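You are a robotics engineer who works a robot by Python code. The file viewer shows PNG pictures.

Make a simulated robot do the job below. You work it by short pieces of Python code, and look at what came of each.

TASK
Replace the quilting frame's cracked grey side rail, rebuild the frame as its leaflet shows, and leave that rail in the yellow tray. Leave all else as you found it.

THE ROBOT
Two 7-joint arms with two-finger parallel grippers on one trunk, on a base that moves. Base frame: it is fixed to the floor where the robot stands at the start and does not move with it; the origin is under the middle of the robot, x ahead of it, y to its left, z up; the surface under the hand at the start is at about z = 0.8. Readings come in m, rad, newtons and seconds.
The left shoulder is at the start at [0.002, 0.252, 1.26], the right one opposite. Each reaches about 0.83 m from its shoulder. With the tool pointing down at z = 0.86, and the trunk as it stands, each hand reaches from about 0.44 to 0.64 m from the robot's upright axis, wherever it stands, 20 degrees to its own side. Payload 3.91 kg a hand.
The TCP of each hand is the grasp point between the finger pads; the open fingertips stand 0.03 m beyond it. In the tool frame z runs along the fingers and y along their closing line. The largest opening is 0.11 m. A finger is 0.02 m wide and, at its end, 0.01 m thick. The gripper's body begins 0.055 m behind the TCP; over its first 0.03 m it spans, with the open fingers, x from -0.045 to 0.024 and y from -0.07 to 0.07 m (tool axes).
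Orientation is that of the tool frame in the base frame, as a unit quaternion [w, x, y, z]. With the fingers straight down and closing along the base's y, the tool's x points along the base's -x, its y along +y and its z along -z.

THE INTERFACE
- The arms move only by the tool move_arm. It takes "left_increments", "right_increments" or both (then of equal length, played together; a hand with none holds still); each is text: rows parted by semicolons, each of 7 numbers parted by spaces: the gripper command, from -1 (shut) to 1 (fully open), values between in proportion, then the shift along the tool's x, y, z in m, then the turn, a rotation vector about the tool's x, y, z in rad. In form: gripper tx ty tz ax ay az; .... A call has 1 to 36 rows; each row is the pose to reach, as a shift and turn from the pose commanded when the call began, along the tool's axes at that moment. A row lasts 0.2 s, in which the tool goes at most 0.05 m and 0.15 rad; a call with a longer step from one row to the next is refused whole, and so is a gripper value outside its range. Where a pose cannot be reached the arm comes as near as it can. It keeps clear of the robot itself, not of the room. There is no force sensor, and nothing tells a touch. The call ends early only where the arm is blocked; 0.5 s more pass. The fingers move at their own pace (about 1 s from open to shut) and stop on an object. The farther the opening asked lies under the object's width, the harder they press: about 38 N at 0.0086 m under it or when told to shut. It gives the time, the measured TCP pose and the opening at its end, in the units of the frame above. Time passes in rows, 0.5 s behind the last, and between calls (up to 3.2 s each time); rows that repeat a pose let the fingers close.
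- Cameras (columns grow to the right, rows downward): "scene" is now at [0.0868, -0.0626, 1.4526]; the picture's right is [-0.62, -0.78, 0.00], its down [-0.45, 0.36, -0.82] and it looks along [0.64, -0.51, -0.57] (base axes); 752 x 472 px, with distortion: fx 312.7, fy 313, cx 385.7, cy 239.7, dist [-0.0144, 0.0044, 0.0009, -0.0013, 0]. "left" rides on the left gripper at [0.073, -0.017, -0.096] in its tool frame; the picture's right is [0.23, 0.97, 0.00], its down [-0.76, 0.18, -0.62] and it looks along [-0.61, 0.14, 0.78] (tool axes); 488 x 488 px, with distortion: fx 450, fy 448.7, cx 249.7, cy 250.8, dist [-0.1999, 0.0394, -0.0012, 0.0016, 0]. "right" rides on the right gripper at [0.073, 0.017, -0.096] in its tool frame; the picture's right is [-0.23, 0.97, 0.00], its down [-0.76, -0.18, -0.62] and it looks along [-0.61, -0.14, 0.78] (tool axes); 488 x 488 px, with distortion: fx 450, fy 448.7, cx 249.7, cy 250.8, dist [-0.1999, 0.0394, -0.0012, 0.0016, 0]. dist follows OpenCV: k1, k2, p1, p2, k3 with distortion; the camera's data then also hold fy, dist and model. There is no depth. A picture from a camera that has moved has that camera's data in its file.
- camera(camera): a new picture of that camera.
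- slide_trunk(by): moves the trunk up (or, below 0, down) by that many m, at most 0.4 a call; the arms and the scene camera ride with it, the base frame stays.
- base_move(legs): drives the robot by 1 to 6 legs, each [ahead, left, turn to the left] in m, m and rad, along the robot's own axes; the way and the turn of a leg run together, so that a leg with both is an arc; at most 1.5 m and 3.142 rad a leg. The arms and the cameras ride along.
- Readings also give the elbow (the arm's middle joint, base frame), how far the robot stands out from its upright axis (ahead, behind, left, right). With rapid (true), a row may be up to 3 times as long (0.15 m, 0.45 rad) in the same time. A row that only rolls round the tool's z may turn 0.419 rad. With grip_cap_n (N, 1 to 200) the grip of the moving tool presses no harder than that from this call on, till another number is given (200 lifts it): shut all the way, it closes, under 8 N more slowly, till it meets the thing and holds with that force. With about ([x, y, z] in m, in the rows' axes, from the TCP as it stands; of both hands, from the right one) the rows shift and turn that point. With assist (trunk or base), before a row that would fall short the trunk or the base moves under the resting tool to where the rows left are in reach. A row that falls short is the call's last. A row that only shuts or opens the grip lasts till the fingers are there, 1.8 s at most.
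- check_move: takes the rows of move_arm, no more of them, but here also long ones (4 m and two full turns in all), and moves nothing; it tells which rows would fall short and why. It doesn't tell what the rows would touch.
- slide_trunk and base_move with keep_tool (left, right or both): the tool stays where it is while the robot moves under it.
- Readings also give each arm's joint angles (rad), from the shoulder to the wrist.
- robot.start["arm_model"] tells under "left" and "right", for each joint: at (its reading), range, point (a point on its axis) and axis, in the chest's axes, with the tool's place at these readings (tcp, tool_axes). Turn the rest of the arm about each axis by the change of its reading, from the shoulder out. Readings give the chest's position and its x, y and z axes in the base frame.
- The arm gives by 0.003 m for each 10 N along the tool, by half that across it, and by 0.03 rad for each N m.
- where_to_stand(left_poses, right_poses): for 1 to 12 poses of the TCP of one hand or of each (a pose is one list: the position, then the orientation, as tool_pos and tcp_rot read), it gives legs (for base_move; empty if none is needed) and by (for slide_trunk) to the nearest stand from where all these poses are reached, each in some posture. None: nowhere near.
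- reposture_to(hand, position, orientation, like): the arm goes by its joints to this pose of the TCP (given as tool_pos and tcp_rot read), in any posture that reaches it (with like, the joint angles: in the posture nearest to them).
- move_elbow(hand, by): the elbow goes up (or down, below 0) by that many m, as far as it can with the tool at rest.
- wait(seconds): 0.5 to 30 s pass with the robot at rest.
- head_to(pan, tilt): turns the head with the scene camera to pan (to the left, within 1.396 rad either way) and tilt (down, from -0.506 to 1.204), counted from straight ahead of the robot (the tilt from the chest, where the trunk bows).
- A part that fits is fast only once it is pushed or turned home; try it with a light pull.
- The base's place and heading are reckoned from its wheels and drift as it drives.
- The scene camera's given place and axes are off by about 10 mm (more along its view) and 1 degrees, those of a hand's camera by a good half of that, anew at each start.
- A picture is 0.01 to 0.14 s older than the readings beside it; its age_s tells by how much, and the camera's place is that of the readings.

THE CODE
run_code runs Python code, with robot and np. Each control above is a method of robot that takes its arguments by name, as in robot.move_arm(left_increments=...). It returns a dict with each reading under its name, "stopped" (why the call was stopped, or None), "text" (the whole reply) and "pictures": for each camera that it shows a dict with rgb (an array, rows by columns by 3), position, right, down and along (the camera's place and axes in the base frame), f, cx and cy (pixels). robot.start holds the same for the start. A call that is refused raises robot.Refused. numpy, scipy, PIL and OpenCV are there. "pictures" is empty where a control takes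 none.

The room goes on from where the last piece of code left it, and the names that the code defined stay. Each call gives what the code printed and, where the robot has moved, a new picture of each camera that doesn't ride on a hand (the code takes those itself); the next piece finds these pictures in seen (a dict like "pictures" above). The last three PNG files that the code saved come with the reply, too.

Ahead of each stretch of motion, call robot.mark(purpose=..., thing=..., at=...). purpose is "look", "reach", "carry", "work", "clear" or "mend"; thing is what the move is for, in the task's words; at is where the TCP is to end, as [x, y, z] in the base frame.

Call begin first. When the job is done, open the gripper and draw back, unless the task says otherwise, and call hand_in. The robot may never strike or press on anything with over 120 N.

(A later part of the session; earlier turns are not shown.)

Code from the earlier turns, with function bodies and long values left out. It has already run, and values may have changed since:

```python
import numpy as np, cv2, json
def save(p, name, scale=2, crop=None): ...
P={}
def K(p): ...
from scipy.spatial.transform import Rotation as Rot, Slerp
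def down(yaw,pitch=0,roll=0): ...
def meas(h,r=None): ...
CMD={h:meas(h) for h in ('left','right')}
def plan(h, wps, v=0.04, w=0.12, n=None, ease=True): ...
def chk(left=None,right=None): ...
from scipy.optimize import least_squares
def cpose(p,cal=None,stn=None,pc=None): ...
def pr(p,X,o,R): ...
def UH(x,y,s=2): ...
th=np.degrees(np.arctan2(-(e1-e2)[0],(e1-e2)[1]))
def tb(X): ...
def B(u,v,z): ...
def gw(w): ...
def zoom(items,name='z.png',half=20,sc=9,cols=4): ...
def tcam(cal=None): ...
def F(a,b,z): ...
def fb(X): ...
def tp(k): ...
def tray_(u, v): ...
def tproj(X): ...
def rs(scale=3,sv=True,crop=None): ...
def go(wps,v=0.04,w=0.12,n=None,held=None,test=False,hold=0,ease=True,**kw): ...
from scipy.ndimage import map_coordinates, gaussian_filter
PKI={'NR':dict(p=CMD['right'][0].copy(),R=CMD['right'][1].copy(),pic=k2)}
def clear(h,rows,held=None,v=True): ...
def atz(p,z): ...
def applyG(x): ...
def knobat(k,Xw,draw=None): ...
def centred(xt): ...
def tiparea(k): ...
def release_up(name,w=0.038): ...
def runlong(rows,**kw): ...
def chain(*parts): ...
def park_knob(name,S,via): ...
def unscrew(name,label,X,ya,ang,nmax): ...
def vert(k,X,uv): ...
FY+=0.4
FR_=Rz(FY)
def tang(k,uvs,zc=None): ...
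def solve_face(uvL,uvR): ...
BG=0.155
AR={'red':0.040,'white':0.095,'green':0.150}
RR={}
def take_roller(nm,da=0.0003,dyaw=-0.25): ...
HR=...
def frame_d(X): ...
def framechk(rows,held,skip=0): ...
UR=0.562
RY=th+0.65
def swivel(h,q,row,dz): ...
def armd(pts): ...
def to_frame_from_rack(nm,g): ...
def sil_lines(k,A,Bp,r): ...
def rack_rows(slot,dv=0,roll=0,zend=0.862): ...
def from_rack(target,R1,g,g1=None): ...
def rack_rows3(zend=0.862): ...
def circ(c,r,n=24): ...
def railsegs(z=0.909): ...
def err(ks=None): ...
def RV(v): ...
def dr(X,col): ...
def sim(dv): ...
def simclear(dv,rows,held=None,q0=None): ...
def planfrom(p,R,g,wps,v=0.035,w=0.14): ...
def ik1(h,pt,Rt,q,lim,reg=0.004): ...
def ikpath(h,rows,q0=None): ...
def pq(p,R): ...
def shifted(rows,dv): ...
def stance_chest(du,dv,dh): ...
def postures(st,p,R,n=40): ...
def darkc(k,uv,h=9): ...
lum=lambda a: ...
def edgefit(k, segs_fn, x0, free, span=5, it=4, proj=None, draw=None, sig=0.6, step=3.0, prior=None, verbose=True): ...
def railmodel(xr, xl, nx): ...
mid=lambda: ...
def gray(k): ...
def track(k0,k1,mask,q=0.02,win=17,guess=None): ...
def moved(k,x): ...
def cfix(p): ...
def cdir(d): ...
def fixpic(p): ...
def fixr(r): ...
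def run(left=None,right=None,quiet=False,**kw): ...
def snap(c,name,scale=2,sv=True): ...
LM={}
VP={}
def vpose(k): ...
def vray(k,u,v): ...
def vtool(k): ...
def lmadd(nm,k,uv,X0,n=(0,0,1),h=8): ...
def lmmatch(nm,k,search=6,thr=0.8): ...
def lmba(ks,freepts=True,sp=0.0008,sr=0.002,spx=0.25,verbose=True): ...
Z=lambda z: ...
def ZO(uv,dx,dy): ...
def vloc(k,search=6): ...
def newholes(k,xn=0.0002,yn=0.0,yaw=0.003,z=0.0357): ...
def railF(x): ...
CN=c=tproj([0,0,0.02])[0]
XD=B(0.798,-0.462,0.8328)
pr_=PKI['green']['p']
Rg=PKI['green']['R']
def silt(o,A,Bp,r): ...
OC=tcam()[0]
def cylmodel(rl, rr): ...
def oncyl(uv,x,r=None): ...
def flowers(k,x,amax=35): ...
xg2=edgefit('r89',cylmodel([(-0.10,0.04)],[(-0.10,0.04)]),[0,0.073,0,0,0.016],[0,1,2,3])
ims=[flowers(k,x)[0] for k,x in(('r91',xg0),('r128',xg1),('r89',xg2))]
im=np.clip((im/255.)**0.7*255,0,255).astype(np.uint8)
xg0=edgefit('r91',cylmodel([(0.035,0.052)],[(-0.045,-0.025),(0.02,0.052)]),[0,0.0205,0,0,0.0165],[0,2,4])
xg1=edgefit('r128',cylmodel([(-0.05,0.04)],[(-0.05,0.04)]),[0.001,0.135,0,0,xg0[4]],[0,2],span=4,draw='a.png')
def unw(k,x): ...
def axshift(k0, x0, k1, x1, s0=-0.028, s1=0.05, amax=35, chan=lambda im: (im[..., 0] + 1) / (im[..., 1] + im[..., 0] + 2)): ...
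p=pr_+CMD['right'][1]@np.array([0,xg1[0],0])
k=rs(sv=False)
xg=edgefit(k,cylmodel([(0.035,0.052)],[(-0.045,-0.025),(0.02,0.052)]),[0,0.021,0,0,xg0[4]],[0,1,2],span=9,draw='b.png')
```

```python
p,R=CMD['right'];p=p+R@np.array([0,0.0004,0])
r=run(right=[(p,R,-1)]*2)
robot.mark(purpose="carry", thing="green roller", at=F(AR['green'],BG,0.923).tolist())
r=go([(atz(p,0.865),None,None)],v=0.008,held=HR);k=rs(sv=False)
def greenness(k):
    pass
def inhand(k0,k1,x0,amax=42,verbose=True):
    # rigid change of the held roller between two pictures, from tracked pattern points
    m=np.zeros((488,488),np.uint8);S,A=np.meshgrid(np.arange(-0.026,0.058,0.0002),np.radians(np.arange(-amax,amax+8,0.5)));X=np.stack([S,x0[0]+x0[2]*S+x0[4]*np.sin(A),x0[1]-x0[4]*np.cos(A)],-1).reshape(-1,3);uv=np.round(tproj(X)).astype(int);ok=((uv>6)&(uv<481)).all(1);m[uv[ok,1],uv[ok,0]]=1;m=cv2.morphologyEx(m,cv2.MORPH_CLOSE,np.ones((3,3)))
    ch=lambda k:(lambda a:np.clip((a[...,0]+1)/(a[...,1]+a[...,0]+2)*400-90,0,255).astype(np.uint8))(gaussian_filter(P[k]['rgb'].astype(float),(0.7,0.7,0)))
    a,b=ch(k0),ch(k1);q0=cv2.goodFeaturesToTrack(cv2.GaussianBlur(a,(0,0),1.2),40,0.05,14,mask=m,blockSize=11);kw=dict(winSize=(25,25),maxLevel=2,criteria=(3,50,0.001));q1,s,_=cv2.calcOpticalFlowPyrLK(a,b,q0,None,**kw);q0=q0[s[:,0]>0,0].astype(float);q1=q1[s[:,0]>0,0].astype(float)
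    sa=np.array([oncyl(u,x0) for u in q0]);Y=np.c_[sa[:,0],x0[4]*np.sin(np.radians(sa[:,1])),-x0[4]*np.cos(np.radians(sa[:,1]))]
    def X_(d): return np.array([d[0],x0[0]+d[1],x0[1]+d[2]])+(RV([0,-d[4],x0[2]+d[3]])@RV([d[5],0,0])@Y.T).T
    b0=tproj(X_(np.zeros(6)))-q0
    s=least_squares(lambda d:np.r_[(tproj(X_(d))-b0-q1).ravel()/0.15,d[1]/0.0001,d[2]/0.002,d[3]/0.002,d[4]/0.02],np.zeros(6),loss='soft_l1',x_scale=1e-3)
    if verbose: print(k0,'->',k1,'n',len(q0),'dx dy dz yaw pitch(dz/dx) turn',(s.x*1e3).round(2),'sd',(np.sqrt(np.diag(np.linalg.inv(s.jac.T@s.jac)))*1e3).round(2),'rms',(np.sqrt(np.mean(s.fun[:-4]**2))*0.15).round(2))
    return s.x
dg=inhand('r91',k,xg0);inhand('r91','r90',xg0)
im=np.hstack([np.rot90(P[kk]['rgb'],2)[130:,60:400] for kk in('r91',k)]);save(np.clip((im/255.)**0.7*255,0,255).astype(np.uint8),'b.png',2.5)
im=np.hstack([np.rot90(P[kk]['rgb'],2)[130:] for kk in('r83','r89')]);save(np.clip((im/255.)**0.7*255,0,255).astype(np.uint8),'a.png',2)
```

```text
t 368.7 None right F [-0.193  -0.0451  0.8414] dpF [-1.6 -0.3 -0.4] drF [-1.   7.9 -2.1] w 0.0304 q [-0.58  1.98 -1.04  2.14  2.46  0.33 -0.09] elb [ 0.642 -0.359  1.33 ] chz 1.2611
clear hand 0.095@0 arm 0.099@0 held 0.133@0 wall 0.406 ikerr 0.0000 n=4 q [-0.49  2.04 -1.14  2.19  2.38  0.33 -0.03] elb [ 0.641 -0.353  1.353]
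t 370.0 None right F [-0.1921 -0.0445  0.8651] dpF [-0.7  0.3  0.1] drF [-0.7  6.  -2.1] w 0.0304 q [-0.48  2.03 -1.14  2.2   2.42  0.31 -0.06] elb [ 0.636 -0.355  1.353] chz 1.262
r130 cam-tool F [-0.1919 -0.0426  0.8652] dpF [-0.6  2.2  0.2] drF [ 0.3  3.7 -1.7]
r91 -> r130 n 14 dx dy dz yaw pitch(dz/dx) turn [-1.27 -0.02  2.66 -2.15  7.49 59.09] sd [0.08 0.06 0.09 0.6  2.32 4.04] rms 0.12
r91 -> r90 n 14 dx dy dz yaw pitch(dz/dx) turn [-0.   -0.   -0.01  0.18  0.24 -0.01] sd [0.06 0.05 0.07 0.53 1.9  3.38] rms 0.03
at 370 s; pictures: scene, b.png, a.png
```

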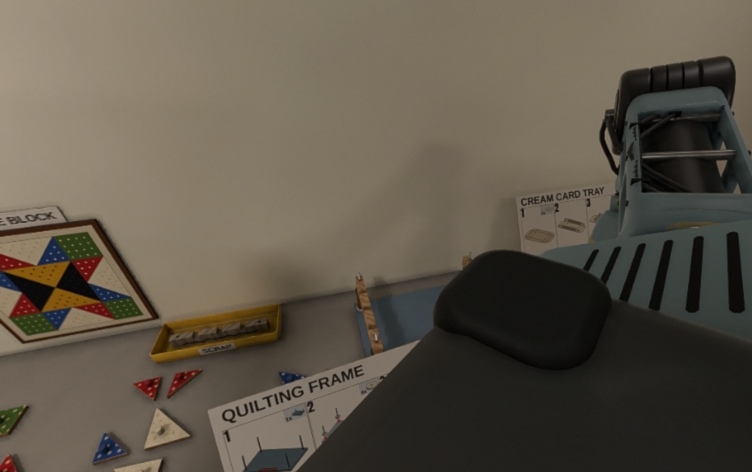

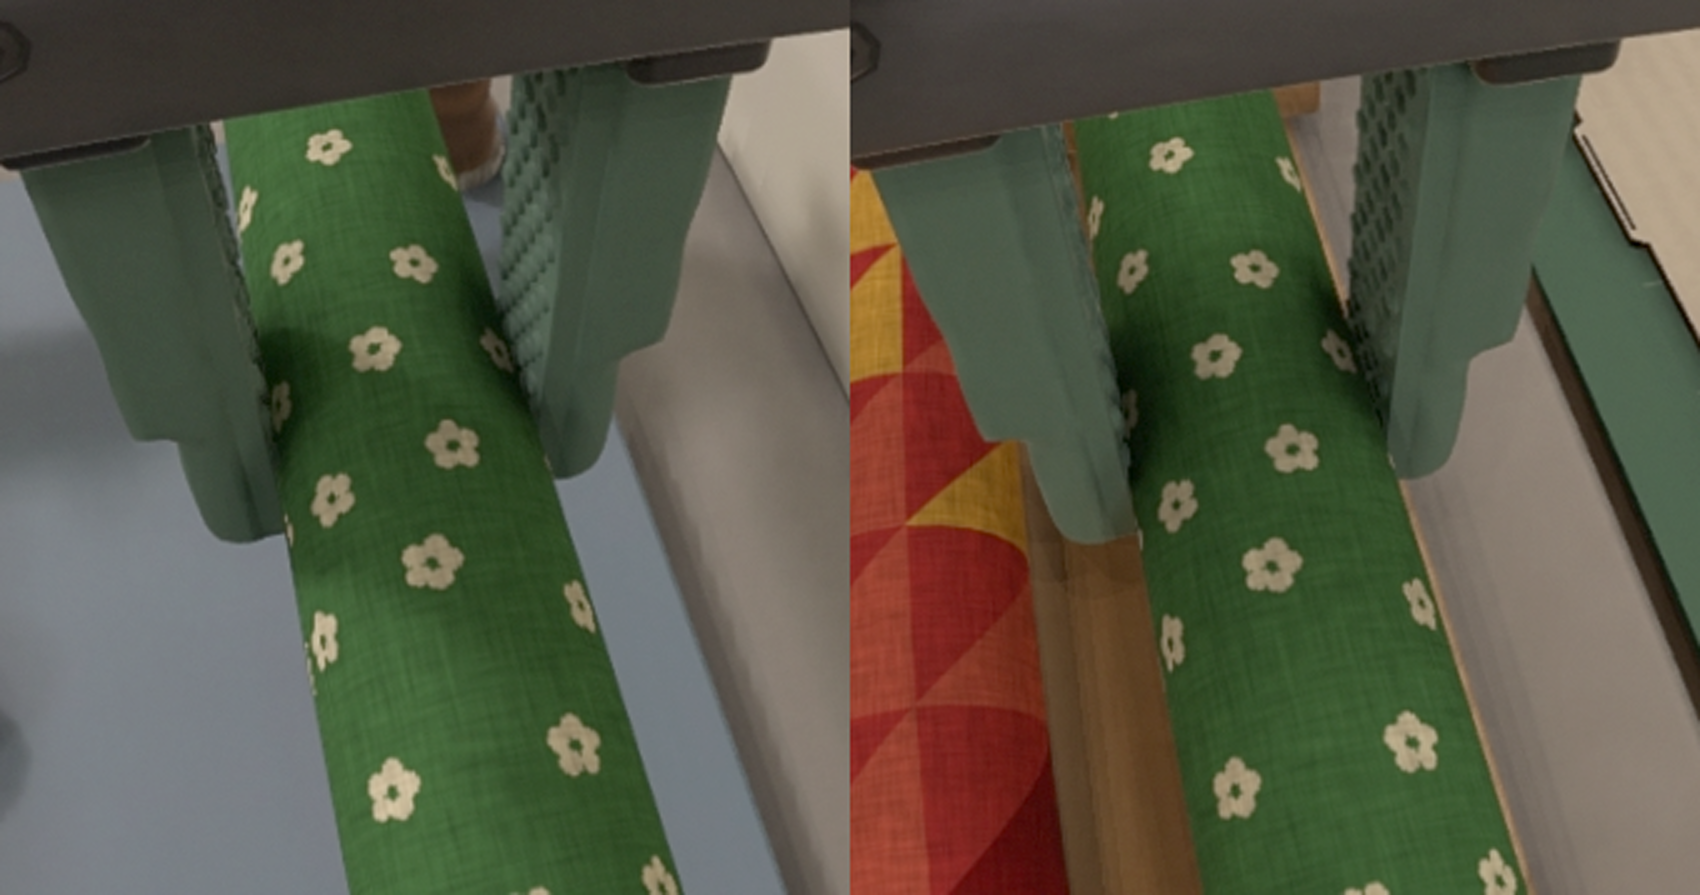

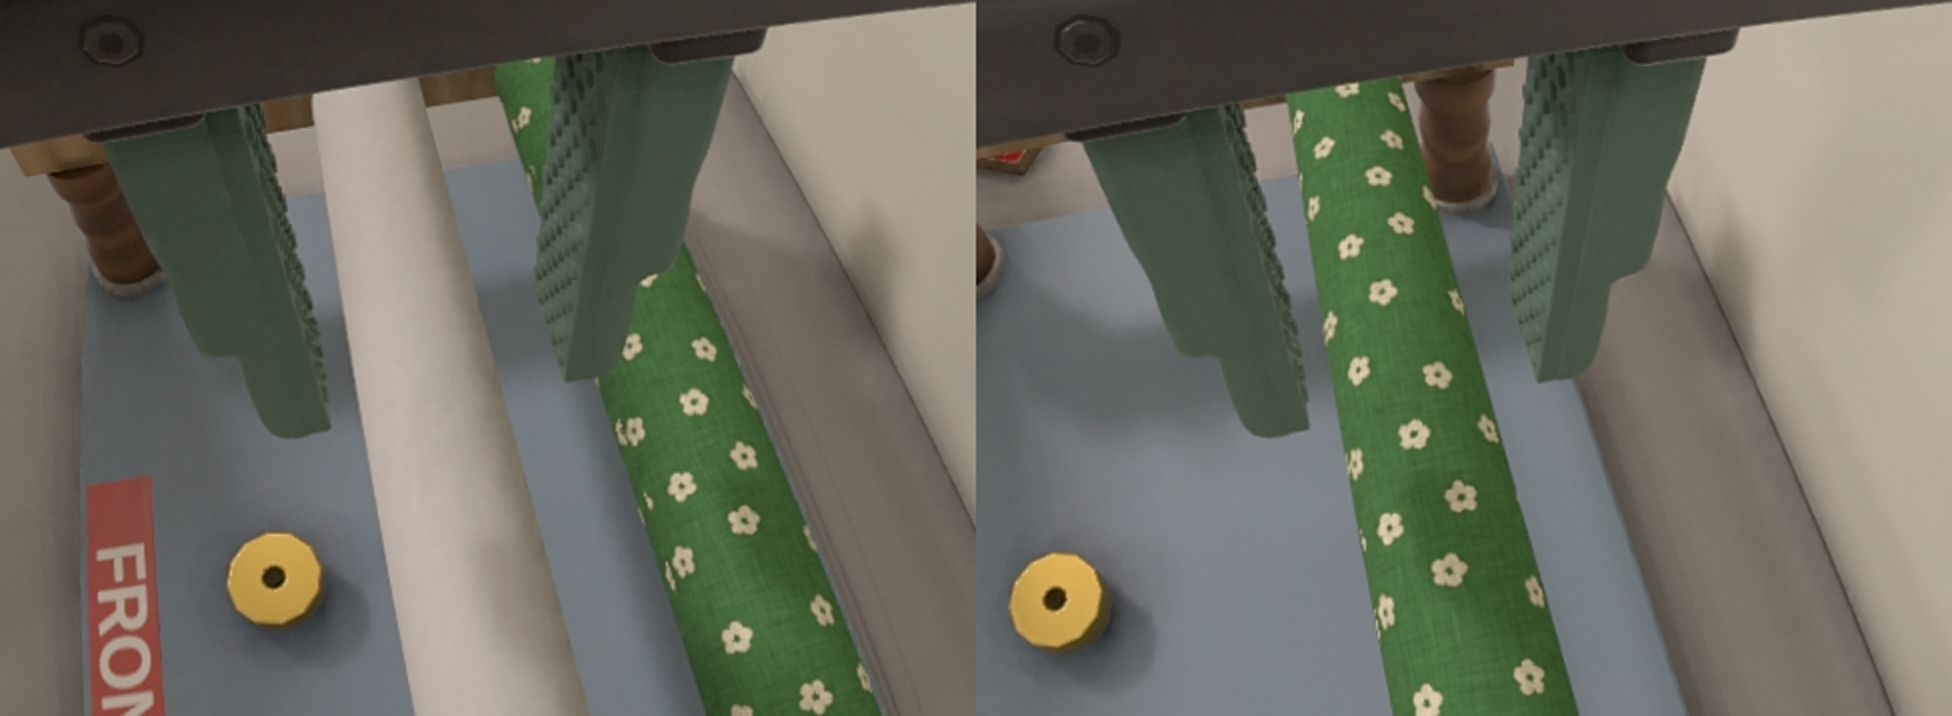

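```python
def roller_pose(nm,d,z):
    # tool pose that puts the roller (changed in the grip by d) where it was when gripped in the frame
    R0_=RR[nm]['R'];R=R0_@RV([0,d[4],-0.5*d[3]]);c0=RR[nm]['p']+R0_@np.array([0,0,0.0205])
    return c0-R@np.array([d[0],0,0.0205+d[2]])+[0,0,z-0.923],R
def to_frame_rows(nm,d,via=None):
    p,R=CMD['right'];pe,Re=roller_pose(nm,d,0.976);u=tb(pe)[0]
    a=plan('right',(via or [(B(UR,-0.376,0.90),None,None)])+[(B(UR,-0.38,0.93),down(RY),None),(B(0.60,-0.39,0.978),down(th+3),None)],v=0.024,w=0.1)
    return chain(a,lambda:plan('right',[(B(0.69,-0.39,0.993),down(th+25),None),(B(0.775,-0.32,0.998),down(th+62),None),(B(u-(0.02 if u>0.85 else 0.003),-0.22,0.998),down(th+85),None),(pe+[0,0,0.015],Re,None),(pe,None,None)],v=0.033,w=0.13))
HR2=HR+[0,0,0.003,0]
rows=to_frame_rows('green',dg);cc=clear('right',rows,HR2);framechk(rows,HR2);chk(right=rows)
assert cc[:,:4].min()>0.01
r=run(right=rows);k=rs(sv=False);inhand('r91',k,xg0)
im=np.hstack([np.rot90(P[kk]['rgb'],2)[130:] for kk in('r89',k)]);save(np.clip((im/255.)**0.7*255,0,255).astype(np.uint8),'a.png',2)
```

```text
clear hand 0.098@0 arm 0.106@0 held 0.050@19 wall 0.061 ikerr 0.0001 n=23 q [-0.77  2.07  0.24  1.47  2.03 -0.94 -0.93] elb [ 0.68  -0.299  1.34 ]
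frame [ 0.019  0.02   0.022  0.02   0.016  0.017  0.022  0.013  0.011  0.015  0.018  0.019  0.02   0.021  0.022  0.023  0.023  0.023  0.023  0.023  0.019
  0.013 -0.002]
every row is in reach
t 375.0 None right F [0.1492 0.1531 0.9785] dpF [-0.8 -0.8 -0.2] drF [ 3.1  0.8 -4.5] w 0.0304 q [ 0.64  1.16 -0.41  1.47  1.2  -1.68 -0.9 ] elb [ 0.646 -0.341  1.148] chz 1.2619
r131 cam-tool F [0.1475 0.1549 0.9783] dpF [-2.5  1.  -0.4] drF [ 4.   2.2 -5.3]
r91 -> r131 n 14 dx dy dz yaw pitch(dz/dx) turn [-1.39 -0.02  2.79 -2.43  9.23 60.14] sd [0.08 0.07 0.1  0.63 2.34 4.27] rms 0.14
at 375 s; pictures: scene, a.png
```

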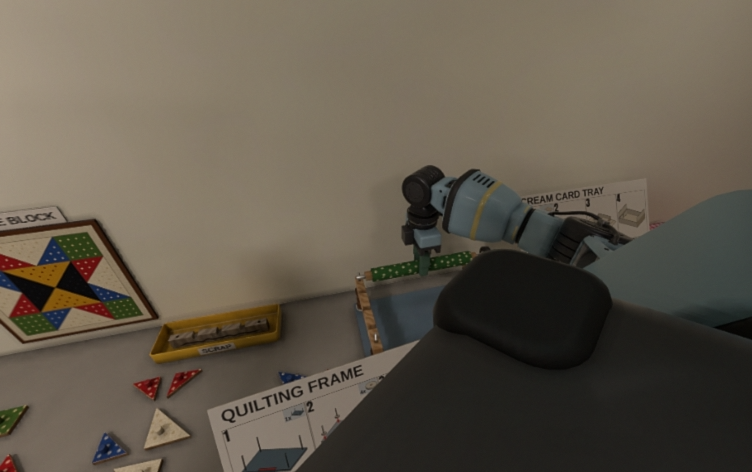

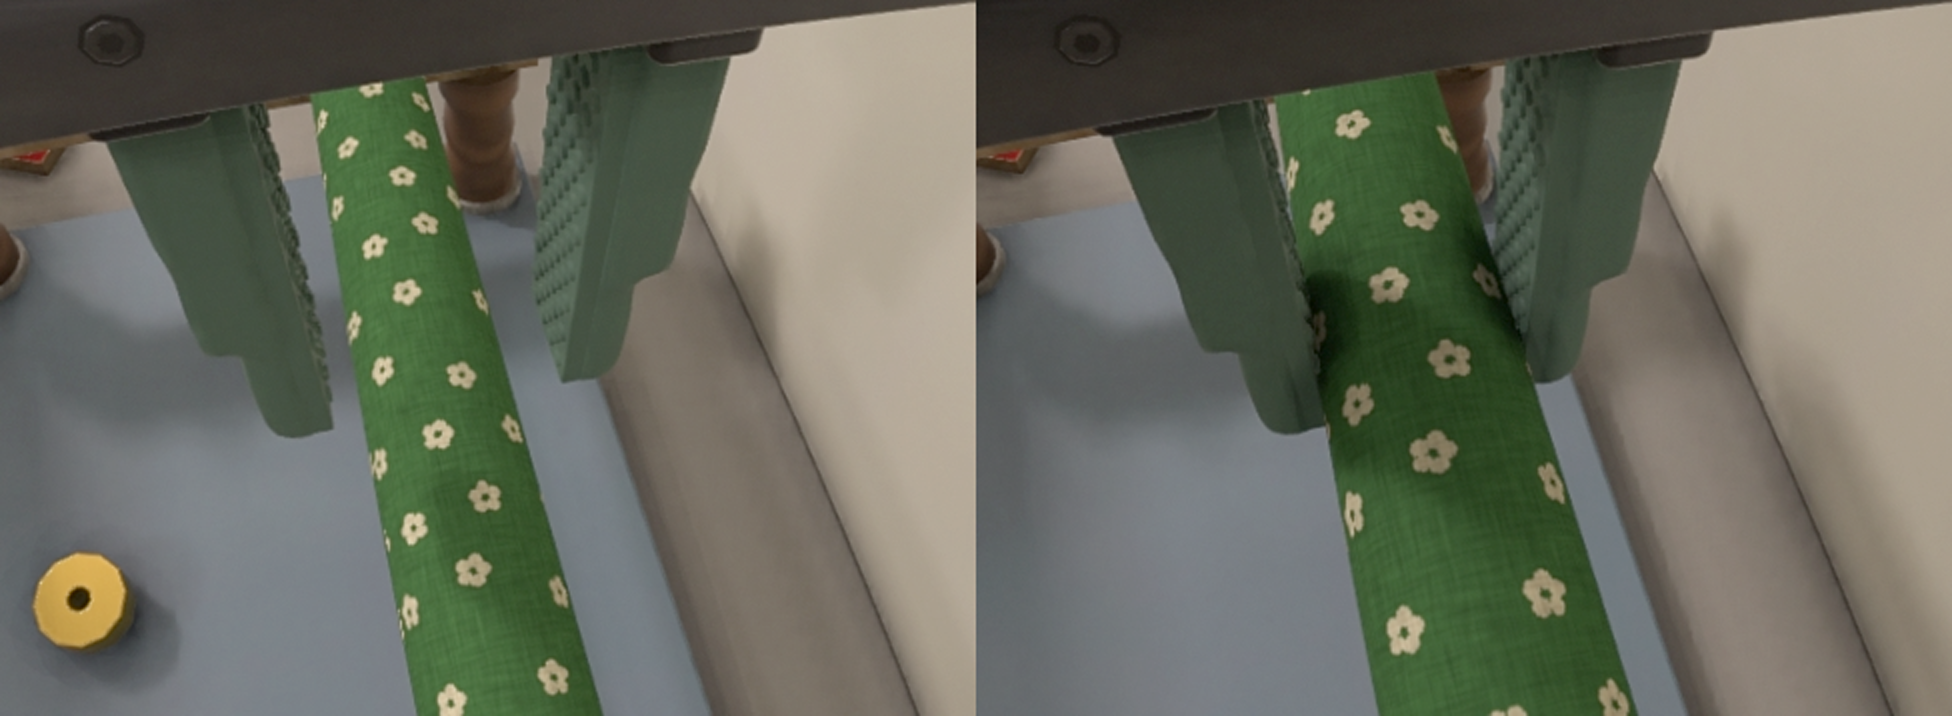

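```python
from scipy.ndimage import spline_filter
def relpose(k0,k1,pts,h=7,sp=0.0007,sr=0.002,verbose=True,prior=None,show=None):
    # pose of k1 given that of k0, from patches (edges or corners) on known planes; pts: (pixel in k0, point of plane, normal)
    o0,R0_=vpose(k0);G0=gaussian_filter(np.sqrt(P[k0]['rgb'].astype(float)),(0.7,0.7,0));G1=gaussian_filter(np.sqrt(P[k1]['rgb'].astype(float)),(0.7,0.7,0));g=np.arange(-h,h+1);PA=[]
    for uv,X0,n in pts:
        UU,VV=np.meshgrid(uv[0]+g,uv[1]+g);p=P[k0];nn=cv2.undistortPointsIter(np.stack([UU.ravel(),VV.ravel()],1)[:,None].astype(float),K(p),np.array(p['dist'],float),None,None,(3,50,1e-10))[:,0];D=np.c_[nn,np.ones(len(nn))]@R0_.T;n=np.array(n,float)
        X=o0+D*(((np.array(X0)-o0)@n)/(D@n))[:,None];w=np.exp(-((UU-uv[0])**2+(VV-uv[1])**2).ravel()/(2*(0.6*h)**2));PA.append((X,np.stack([map_coordinates(G0[...,c_],[VV.ravel(),UU.ravel()],order=1,mode='nearest') for c_ in range(3)],1),w))
    def nrm(s,w): s=s-np.average(s,0,w);s=s*np.sqrt(w)[:,None];return (s/np.sqrt((s*s).sum()+1e-9)).ravel()
    def samp(uv): return np.stack([map_coordinates(G1[...,c_],[uv[:,1],uv[:,0]],order=1,mode='nearest') for c_ in range(3)],1)
    base=prior or cpose(P[k1]);x=np.zeros(6);pose=lambda x:(base[0]+x[:3],RV(x[3:])@base[1])
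    for it in range(3):
        M=[]
        for X,t,w in PA:
            uv=pr(P[k1],X,*pose(x));t_=nrm(t,w);c0=uv[len(uv)//2]
            if c0.min()<2 or c0.max()>485: M.append(None);continue
            s=least_squares(lambda d:np.r_[nrm(samp(uv+d),w)-t_,0.012*d],[0.,0.],diff_step=None,x_scale=1,jac=lambda d:np.c_[np.r_[(nrm(samp(uv+d+[.3,0]),w)-nrm(samp(uv+d-[.3,0]),w))/.6,0.012,0],np.r_[(nrm(samp(uv+d+[0,.3]),w)-nrm(samp(uv+d-[0,.3]),w))/.6,0,0.012]],max_nfev=30)
            res=np.linalg.norm(s.fun[:-2]);J=s.jac[:-2];ev,V=np.linalg.eigh(J.T@J);wt=np.sqrt(ev/ev.max());wt[wt<0.3]=0
            M.append((X[len(X)//2],c0+s.x,(V*wt).T/(0.15+res*0.6),res) if res<0.6 else None)
        ok=[m for m in M if m is not None]
        s=least_squares(lambda x:np.r_[np.concatenate([m[2]@(pr(P[k1],m[0],*pose(x))[0]-m[1]) for m in ok]),x[:3]/sp,x[3:]/sr],x,loss='soft_l1',f_scale=1.5,x_scale=1e-3);x=s.x
    VP[k1]=pose(x);t,R=vtool(k1);sd=np.sqrt(np.diag(np.linalg.inv(s.jac.T@s.jac)))
    if verbose:
        yw=np.degrees(np.arctan2(-R[1,0],-R[0,0]))-FY;yw=round(yw/90)*90
        print(k1,'n',len(ok),'/',len(M),'tool F',(fb(t)*1e3).round(2),'rot',(FR_.T@Rot.from_matrix(R@down(FY+yw).T).as_rotvec()*1e3).round(1),'corr',(x*1e3).round(1),'sd',(sd*1e3).round(1),'res',np.round([m[3] if m else -1 for m in M],2),'fit',np.round(np.linalg.norm(s.fun[:-6].reshape(-1,2),axis=1),1))
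    return t,R
def meanpose(k):
    # camera pose from the mean of the picture's and the readings' tool poses
    t,R=tp(k);pm,Rm=meas('right',P[k]['rd']);t=(t+pm)/2;R=RV(0.5*Rot.from_matrix(Rm@R.T).as_rotvec())@R;oc,Rc_=tcam();return t+R@oc,R@Rc_
UZ=(0,0,1);A2=lambda x,y:UH(x,y+260)
VP['r89']=meanpose('r89');t,R=vtool('r89');print('r89',fb(t)*1e3,FR_.T@Rot.from_matrix(R@down(FY+90).T).as_rotvec()*1e3,'nut seen at',fb(LM['nNL']['X']),fb((lambda o,d:o+d*(LM['nNL']['X'][2]-o[2])/d[2])(*vray('r89',*darkc('r89',A2(79,599),9)))))
ptsG=[(A2(*q),Z(z),UZ) for q,z in[((60,223),.815),((95,217),.815),((22,268),.817),((8,292),.817),((45,170),.804),((22,163),.808),((55,141),.88),((625,450),.815),((660,560),.815),((695,670),.815),((760,325),.80),((850,515),.80),((930,700),.80),((518,182),.817)]]
t,R=relpose('r89','r131',ptsG,prior=meanpose('r131'))
def ends(nm,d,t,R,x0=None):
    A=np.array([d[0],d[1],0.0205+d[2]]);e=np.array([1,-0.0027+d[3],d[4]]);out=[fb(t+R@(A+e*s_))*1e3 for s_ in(0.155,0,-0.145)];print(nm,'axis at right rail, grip, left rail',[o.round(1) for o in out]);return out
for kk in('r90','r91'): VP[kk]=meanpose(kk);ends(kk,np.zeros(6),*vtool(kk))
dg=(dg+inhand('r91','r131',xg0,verbose=False))/2;ends('now',dg,t,R)
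cc=clear('right',plan('right',[(atz(CMD['right'][0],0.925),None,None)],0.01,0.1),HR2)
```

```text
r89 [149.343  155.448  975.7428] [ 4.5064  3.3269 -1.0971] nut seen at [0.0444 0.1645 0.8306] [0.0433 0.1645 0.8306]
r131 n 14 / 14 tool F [148.74 153.05 978.84] rot [ -4.2   3.2 -10.8] corr [ 0.3 -1.   0.5  0.1  1.7 -0.5] sd [0.4 0.5 0.4 1.3 1.5 1. ] res [0.17 0.14 0.14 0.44 0.15 0.25 0.16 0.08 0.07 0.1  0.13 0.11 0.16 0.55] fit [0.2 0.9 0.4 1.  0.9 0.8 3.5 0.7 0.3 0.3 0.1 1.2 3.3 0.2]
r90 axis at right rail, grip, left rail [array([149.5,   0.7, 902.3]), array([149.3, 155.7, 902.8]), array([149. , 300.7, 903.4])]
r91 axis at right rail, grip, left rail [array([149.5,   0.1, 920.1]), array([149.3, 155.1, 920.7]), array([149.1, 300.1, 921.4])]
now axis at right rail, grip, left rail [array([147.8,  -0.7, 955. ]), array([148.7, 154.3, 955.6]), array([149.5, 299.3, 956.2])]
clear hand 0.188@6 arm 0.055@6 held 0.084@1 wall 0.061 ikerr 0.0000 n=7 q [ 0.59  1.1  -0.44  1.4   1.15 -1.57 -0.93] elb [ 0.639 -0.331  1.128]
at 375 s; pictures: none, as the robot has not moved
```

```python
p,R=CMD['right'];p=p+FR_@np.array([0.0009,0.001,0]);R=RV([0,0,0.004])@R
r=go([(atz(p,0.96),R,None),(atz(p,0.9455),None,None)],v=0.01,held=HR2);k=rs(sv=False)
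im=np.hstack([np.rot90(P[kk]['rgb'],2)[130:] for kk in('r91',k)]);save(np.clip((im/255.)**0.7*255,0,255).astype(np.uint8),'a.png',2)
def carry_pts(k0,pts,k1):
    out=[]
    for uv,X0,n in pts:
        o,d=vray(k0,*uv);n=np.array(n,float);X=o+d*((np.array(X0)-o)@n)/(d@n);out.append(487-pr(P[k1],X,*(VP.get(k1) or meanpose(k1)))[0])
    return np.round(out)
print(carry_pts('r89',ptsG,k).tolist())
ends('readings',dg,*(lambda o,R:(o-R@tcam()[1].T@tcam()[0],R@tcam()[1].T))(*meanpose(k)));
```

```text
clear hand 0.191@4 arm 0.061@4 held 0.085@0 wall 0.060 ikerr 0.0000 n=5 q [ 0.62  1.12 -0.43  1.42  1.16 -1.62 -0.92] elb [ 0.641 -0.333  1.135]
t 376.4 None right F [0.1499 0.1548 0.9454] dpF [-1.  -0.1 -0.1] drF [-5.7  2.6 -0.1] w 0.0304 q [ 0.62  1.12 -0.44  1.42  1.16 -1.62 -0.92] elb [ 0.64  -0.335  1.135] chz 1.2619
r132 cam-tool F [0.1504 0.1554 0.945 ] dpF [-0.5  0.5 -0.5] drF [-4.3  4.2 -0.2]
[[13.0, 211.0], [32.0, 207.0], [-8.0, 234.0], [-16.0, 246.0], [7.0, 185.0], [-5.0, 181.0], [8.0, 161.0], [317.0, 329.0], [336.0, 389.0], [356.0, 449.0], [388.0, 265.0], [439.0, 366.0], [483.0, 466.0], [258.0, 188.0]]
readings axis at right rail, grip, left rail [array([150.6,   1.1, 922.6]), array([150.1, 156.1, 921.9]), array([149.6, 301.1, 921.4])]
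at 376 s; pictures: scene, a.png
```

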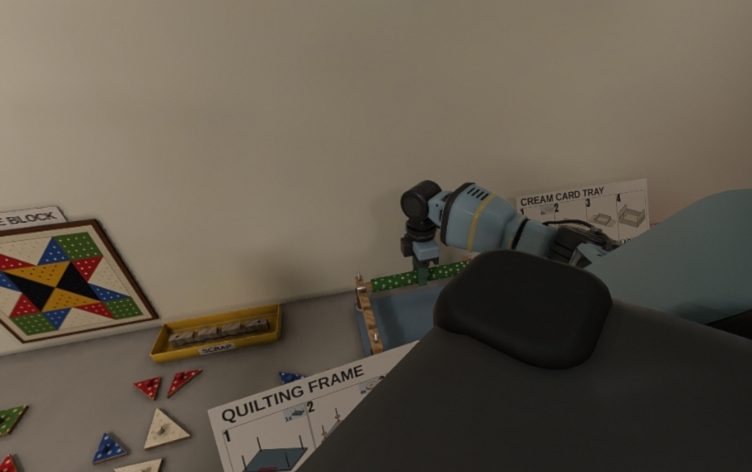

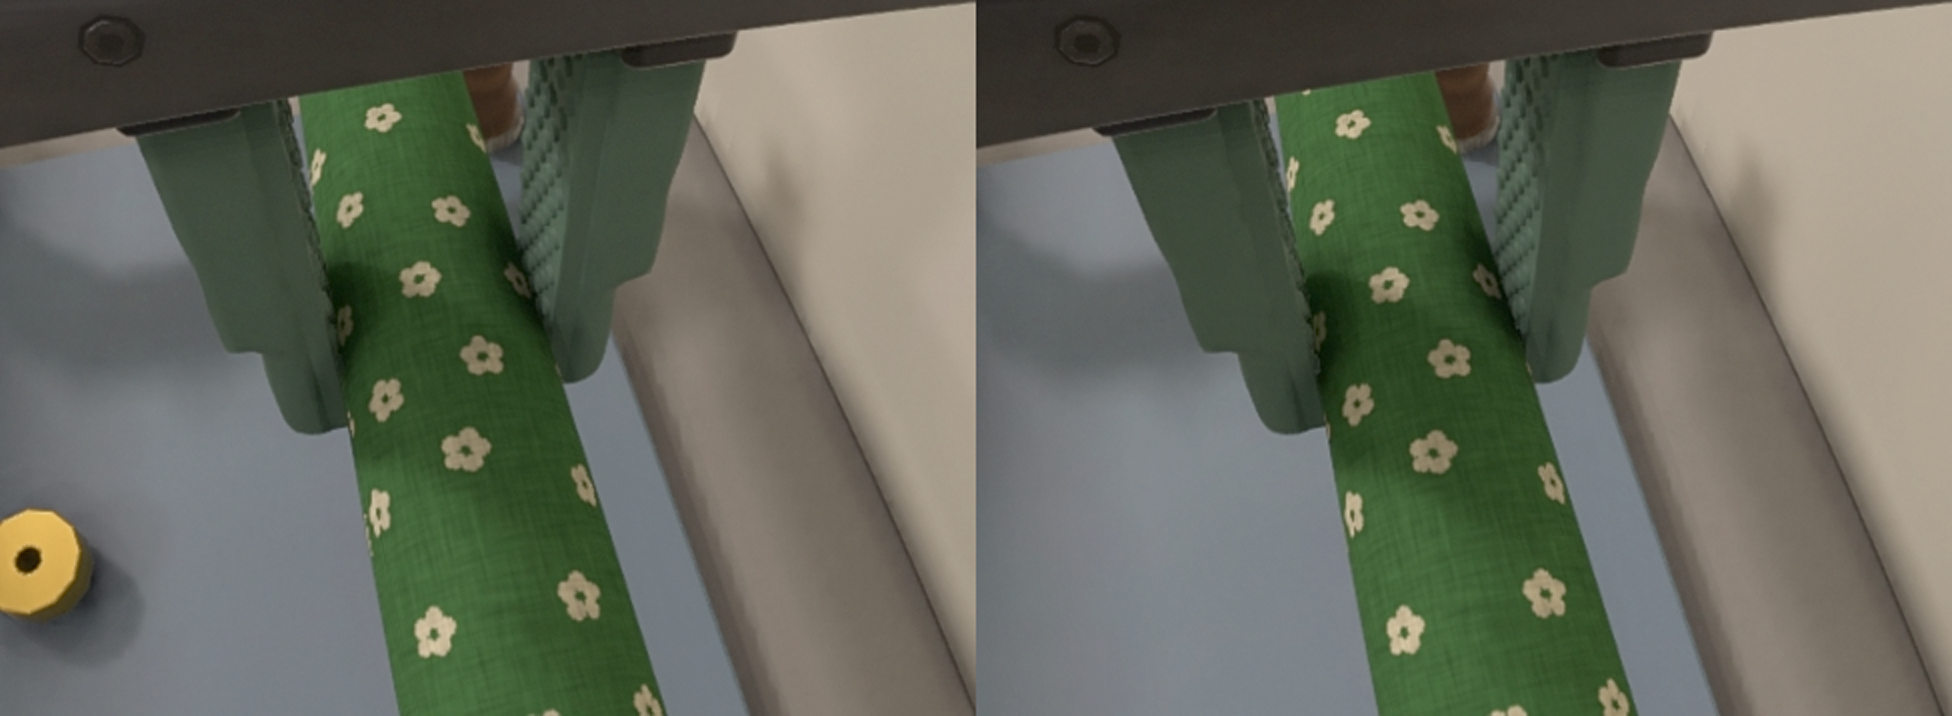

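```python
ptsG2=[(A2(*q),Z(z),UZ) for q,z in[((45,160),.815),((85,155),.815),((503,140),.817),((645,425),.815),((690,560),.815),((725,670),.815),((745,205),.80),((850,430),.80),((950,660),.80)]]
print('nut in r91',fb((lambda o,d:o+d*(LM['nNL']['X'][2]-o[2])/d[2])(*vray('r91',*darkc('r91',A2(28,560),10)))))
t,R=relpose('r91','r132',ptsG2,prior=meanpose('r132'));ends('now',dg,t,R)
ptsG3=[ptsG[i] for i in(0,1,7,8,9,10,11)];t,R=relpose('r89','r132',ptsG3,prior=meanpose('r132'));ends('now',dg,t,R);
```

```text
nut in r91 [0.0433 0.1643 0.8306]
r132 n 9 / 9 tool F [149.72 155.86 944.46] rot [-11.6   4.5   1.2] corr [ 0.1  0.7 -0.8  1.2  0.9  2.7] sd [0.3 0.7 0.5 1.6 1.4 1.1] res [0.13 0.16 0.19 0.05 0.05 0.05 0.11 0.14 0.12] fit [0.2 0.8 0.7 0.3 0.  0.6 0.  0.7 0.6]
now axis at right rail, grip, left rail [array([150.6,   1.9, 921.7]), array([149.6, 156.9, 921.2]), array([148.7, 301.9, 920.8])]
r132 n 7 / 7 tool F [149.7  155.48 945.38] rot [-11.3   4.6  -1.5] corr [-0.2  0.4  0.1  1.4  0.9  0.1] sd [0.3 0.6 0.5 1.5 1.5 1.3] res [0.16 0.17 0.07 0.08 0.1  0.1  0.2 ] fit [0.2 0.  0.4 0.3 0.  0.1 0.3]
now axis at right rail, grip, left rail [array([150.2,   1.5, 922.6]), array([149.6, 156.6, 922.1]), array([149.1, 301.6, 921.7])]
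at 376 s; pictures: none, as the robot has not moved
```

```python
p,R=CMD['right'];p=p+FR_@np.array([0,-0.0012,0])
rows=[(atz(p,z),R,-1) for z in(0.9445,0.943,0.9415,0.940,0.9385,0.9375)]
r=run(right=rows);k=rs(sv=False)
t,R_=relpose('r91',k,ptsG2,prior=meanpose(k));d=inhand('r91',k,xg0);ends('now',d,t,R_);
```

```text
t 377.8 None right F [0.1512 0.1541 0.9367] dpF [ 0.3  0.4 -0.8] drF [-5.7  2.6 -0.1] w 0.0304 q [ 0.61  1.12 -0.44  1.41  1.15 -1.6  -0.93] elb [ 0.644 -0.335  1.135] chz 1.2619
r133 cam-tool F [0.1506 0.154  0.9371] dpF [-0.3  0.3 -0.4] drF [-3.3  4.4 -1.1]
r133 n 7 / 9 tool F [150.3  154.56 937.06] rot [-11.3   4.3   0.3] corr [-0.2  0.5  0.1  0.9  0.6  2.3] sd [0.3 0.6 0.5 1.5 1.6 1.1] res [-1.   -1.    0.39  0.05  0.06  0.06  0.09  0.1   0.16] fit [0.7 0.1 0.1 0.4 0.1 0.4 0.1]
r91 -> r133 n 14 dx dy dz yaw pitch(dz/dx) turn [-1.39 -0.03  2.79 -2.25  9.17 60.25] sd [0.08 0.06 0.09 0.61 2.22 4.24] rms 0.15
now axis at right rail, grip, left rail [array([151. ,   0.7, 914.1]), array([150.2, 155.7, 913.8]), array([149.5, 300.7, 913.5])]
at 378 s; pictures: scene
```

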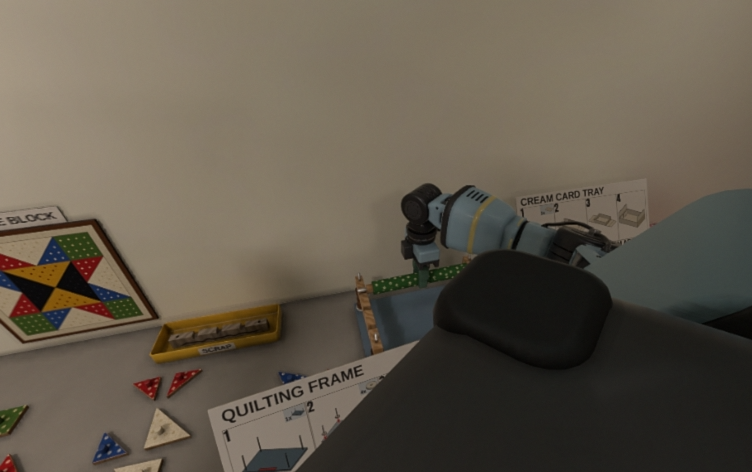

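```python
r=go([(atz(p,0.9258),None,None)],v=0.004);k=rs(sv=False);d=inhand('r91',k,xg0)
def mtool(k): o,R=meanpose(k);Rt=R@tcam()[1].T;return o-Rt@tcam()[0],Rt
e=ends('now',d,*mtool(k));assert abs(e[1][2]-902.8)<1.5 and abs(d[4]-0.009)<0.008
robot.mark(purpose="clear", thing="green roller", at=F(0.15,0.155,0.985).tolist())
r=run(right=[(*CMD['right'],gw(0.038))]);k2=rs(sv=False);d=inhand('r91',k2,xg0);ends('free',d,*mtool(k2))
im=np.hstack([np.rot90(P[kk]['rgb'],2)[130:] for kk in('r90',k2)]);save(np.clip((im/255.)**0.7*255,0,255).astype(np.uint8),'a.png',2)
```

```text
clear hand 0.187@3 arm 0.055@3 held 9.000@0 wall 0.060 ikerr 0.0000 n=4 q [ 0.59  1.1  -0.44  1.4   1.15 -1.57 -0.94] elb [ 0.639 -0.331  1.128]
t 378.9 None right F [0.1513 0.1549 0.9264] dpF [0.4 1.2 0.6] drF [-0.1  3.3 -2.9] w 0.0304 q [ 0.59  1.1  -0.44  1.4   1.15 -1.58 -0.93] elb [ 0.638 -0.332  1.126] chz 1.2619
r134 cam-tool F [0.1502 0.1548 0.9267] dpF [-0.7  1.1  0.9] drF [ 1.9  3.3 -2.2]
r91 -> r134 n 14 dx dy dz yaw pitch(dz/dx) turn [-1.41 -0.03  2.8  -2.3   9.66 60.5 ] sd [0.08 0.07 0.1  0.63 2.32 4.41] rms 0.15
now axis at right rail, grip, left rail [array([150.9,   1.1, 902.8]), array([150.7, 156.1, 903.3]), array([150.6, 301.1, 903.7])]
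t 379.5 None right F [0.1516 0.1544 0.9254] dpF [ 0.7  0.7 -0.4] drF [ 2.7  3.7 -1.6] w 0.0375 q [ 0.59  1.1  -0.44  1.4   1.15 -1.58 -0.93] elb [ 0.638 -0.332  1.126] chz 1.2619
r135 cam-tool F [0.1493 0.1543 0.9246] dpF [-1.6  0.6 -1.2] drF [ 2.4  4.7 -2.4]
r91 -> r135 n 14 dx dy dz yaw pitch(dz/dx) turn [-1.48 -0.14  1.7  -2.5   8.71 56.79] sd [0.08 0.07 0.09 0.67 2.18 4.62] rms 0.12
free axis at right rail, grip, left rail [array([150.7,   0.7, 902.2]), array([150.5, 155.7, 902.8]), array([150.2, 300.7, 903.4])]
at 380 s; pictures: scene, a.png
```

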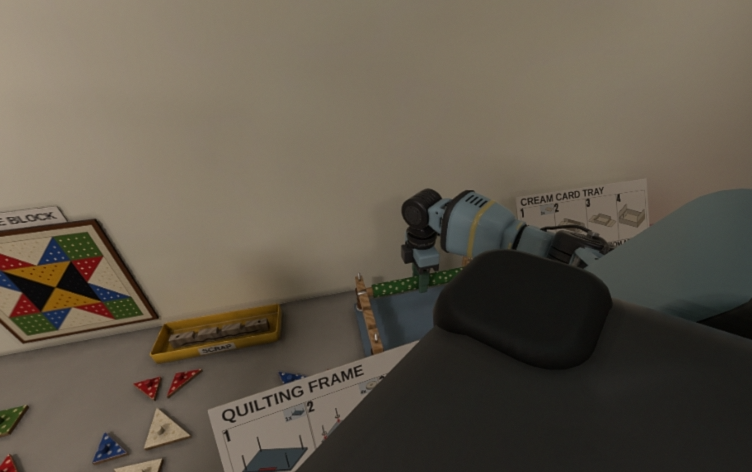

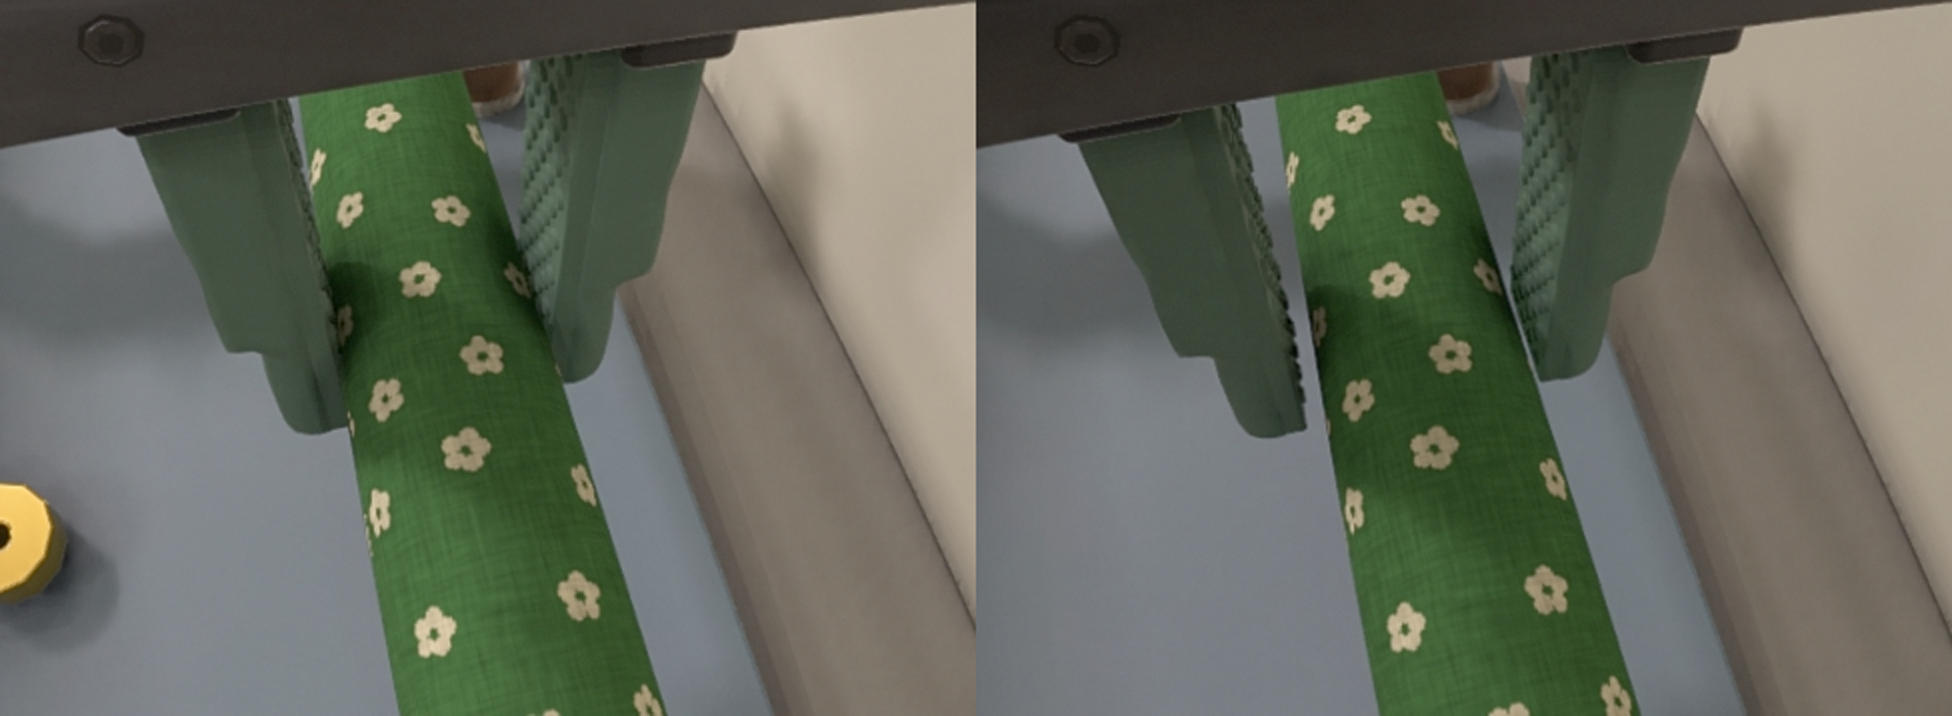

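```python
robot.mark(purpose="reach", thing="white roller", at=PKI['white']['p'].tolist())
pw,Rw=PKI['white']['p'],PKI['white']['R'];p,R=CMD['right']
a=plan('right',[(atz(p,0.965),None,None),(B(0.86,-0.22,0.992),down(th+80),None),(B(0.77,-0.32,0.992),down(th+52),None),(B(0.67,-0.37,0.98),down(th+15),None),(B(0.59,-0.36,0.945),down(RY,0,3),None)],v=0.035,w=0.14)
rows=chain(a,lambda:plan('right',[(pw-Rw[:,2]*0.065+B(0,-0.012,0),Rw,None),(pw-Rw[:,2]*0.04,Rw,gw(0.037))],v=0.024,w=0.1))
cc=clear('right',rows);print(cc[:,:2].round(3).T);framechk(rows,HR[4:5]);chk(right=rows);assert cc[:,:4].min()>0.008
r=run(right=rows);k=rs(2)
```

```text
clear hand 0.022@21 arm 0.055@21 held 9.000@0 wall 0.060 ikerr 0.0002 n=22 q [-0.53  2.1  -0.99  2.34  2.29  0.36  0.12] elb [ 0.648 -0.336  1.365]
[[0.19  0.189 0.179 0.162 0.144 0.13  0.121 0.117 0.109 0.104 0.102 0.104 0.105 0.099 0.094 0.092 0.084 0.069 0.055 0.04  0.027 0.022]
 [0.061 0.077 0.103 0.136 0.149 0.149 0.146 0.142 0.134 0.129 0.126 0.126 0.125 0.116 0.112 0.112 0.106 0.096 0.086 0.077 0.062 0.055]]
frame [-0.016 -0.003  0.009  0.02   0.02   0.02   0.02   0.019  0.017  0.018  0.024  0.042  0.065  0.09   0.117  0.124  0.123  0.124  0.126  0.129  0.125
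  0.124]
every row is in reach
t 384.6 None right F [-0.1904  0.0444  0.8826] dpF [-1.3  1.1  1. ] drF [ 1.2  1.2 -1.1] w 0.0375 q [-0.52  2.1  -1.    2.35  2.3   0.36  0.11] elb [ 0.647 -0.338  1.365] chz 1.2621
r136 cam-tool F [-0.1911  0.0438  0.8823] dpF [-2.   0.5  0.7] drF [ 0.9 -0.6 -2.1]
at 385 s; pictures: scene, r136.png
```

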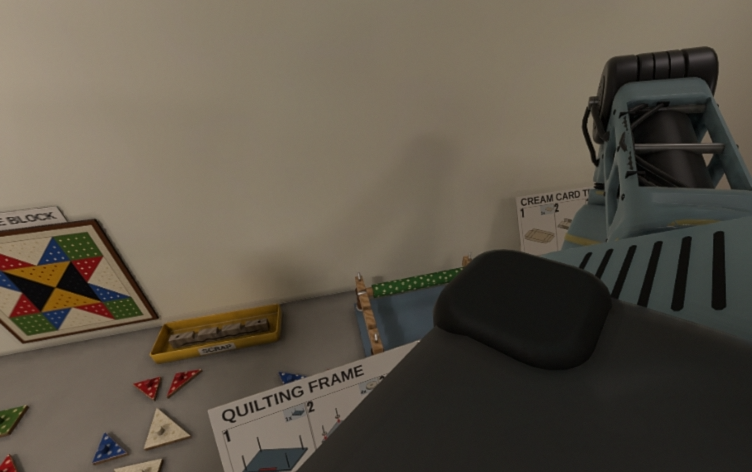

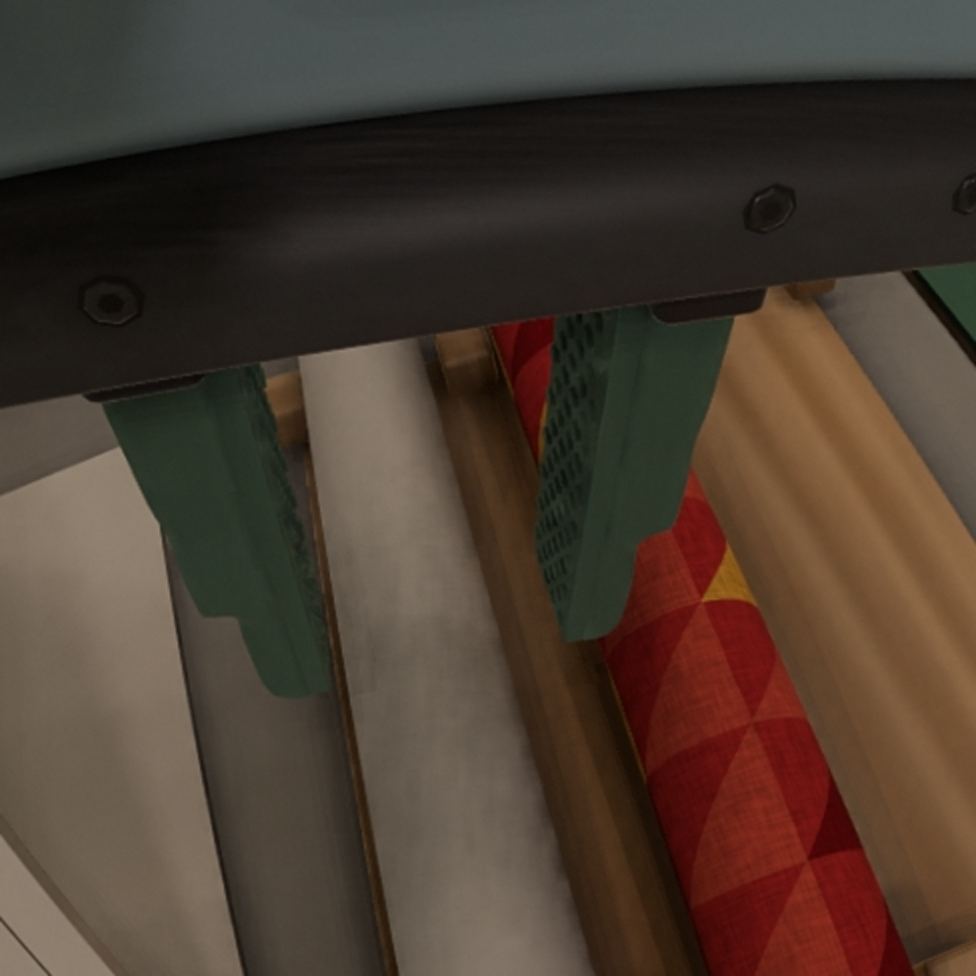

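```python
xw0=edgefit('r85',cylmodel([(0.033,0.052)],[(-0.042,-0.025),(0.02,0.052)]),[0,0.0205,0,0,0.01655],[0,1,2])
x88=edgefit('r88',cylmodel([(-0.04,-0.03),(0.033,0.052)],[(-0.042,0.052)]),[0.001,0.022,0,0,0.01655],[0,1,2],draw='b.png')
x=edgefit('r136',cylmodel([(-0.06,-0.03),(0.02,0.045)],[(-0.07,0.045)]),[0.001,0.063,0,0,0.01655],[0,1,2],span=7,draw='a.png')
p=CMD['right'][0]+Rw@np.array([0.0,x[0],0.0412])+FR_@np.array([0.0006,0,0]);print(tb(p),tb(pw))
rows=plan('right',[(p,None,None)],v=0.014,w=0.1);cc=clear('right',rows);assert cc[:,:4].min()>0.006
r=run(right=rows);k=rs(sv=False)
x=edgefit(k,cylmodel([(0.033,0.052)],[(-0.042,0.052)]),[0.0,0.022,0,0,0.01655],[0,1,2],span=8)
im=np.hstack([np.rot90(P[kk]['rgb'],2)[130:] for kk in('r88',k)]);save(np.clip((im/255.)**0.7*255,0,255).astype(np.uint8),'c.png',2)
```

```text
r85 fit [-0.08 20.35 -3.26  0.   16.55] rms 0.08 px sd [0.05 0.16 1.12]
r88 fit [ 2.23 23.83 -2.39  0.   16.55] rms 0.11 px sd [0.03 0.16 0.66]
r136 fit [ 2.   65.46 -0.62  0.   16.55] rms 0.13 px sd [0.03 0.23 0.62]
[ 0.5626 -0.2755  0.8414] [ 0.562  -0.2776  0.8422]
clear hand 0.010@3 arm 0.037@3 held 9.000@0 wall 0.405 ikerr 0.0000 n=4 q [-0.75  2.   -0.76  2.26  2.46  0.39 -0.03] elb [ 0.658 -0.342  1.32 ]
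t 385.6 None right F [-0.1893  0.0511  0.8433] dpF [-0.9 -1.3  1.9] drF [-0.8  1.  -1.1] w 0.0375 q [-0.74  2.   -0.77  2.26  2.45  0.39 -0.02] elb [ 0.659 -0.342  1.321] chz 1.2621
r137 cam-tool F [-0.1899  0.0527  0.842 ] dpF [-1.5  0.3  0.7] drF [-0.  -1.8 -0.6]
r137 fit [ 0.32 24.83  0.68  0.   16.55] rms 0.10 px sd [0.04 0.18 0.79]
at 386 s; pictures: scene, b.png, a.png, c.png
```

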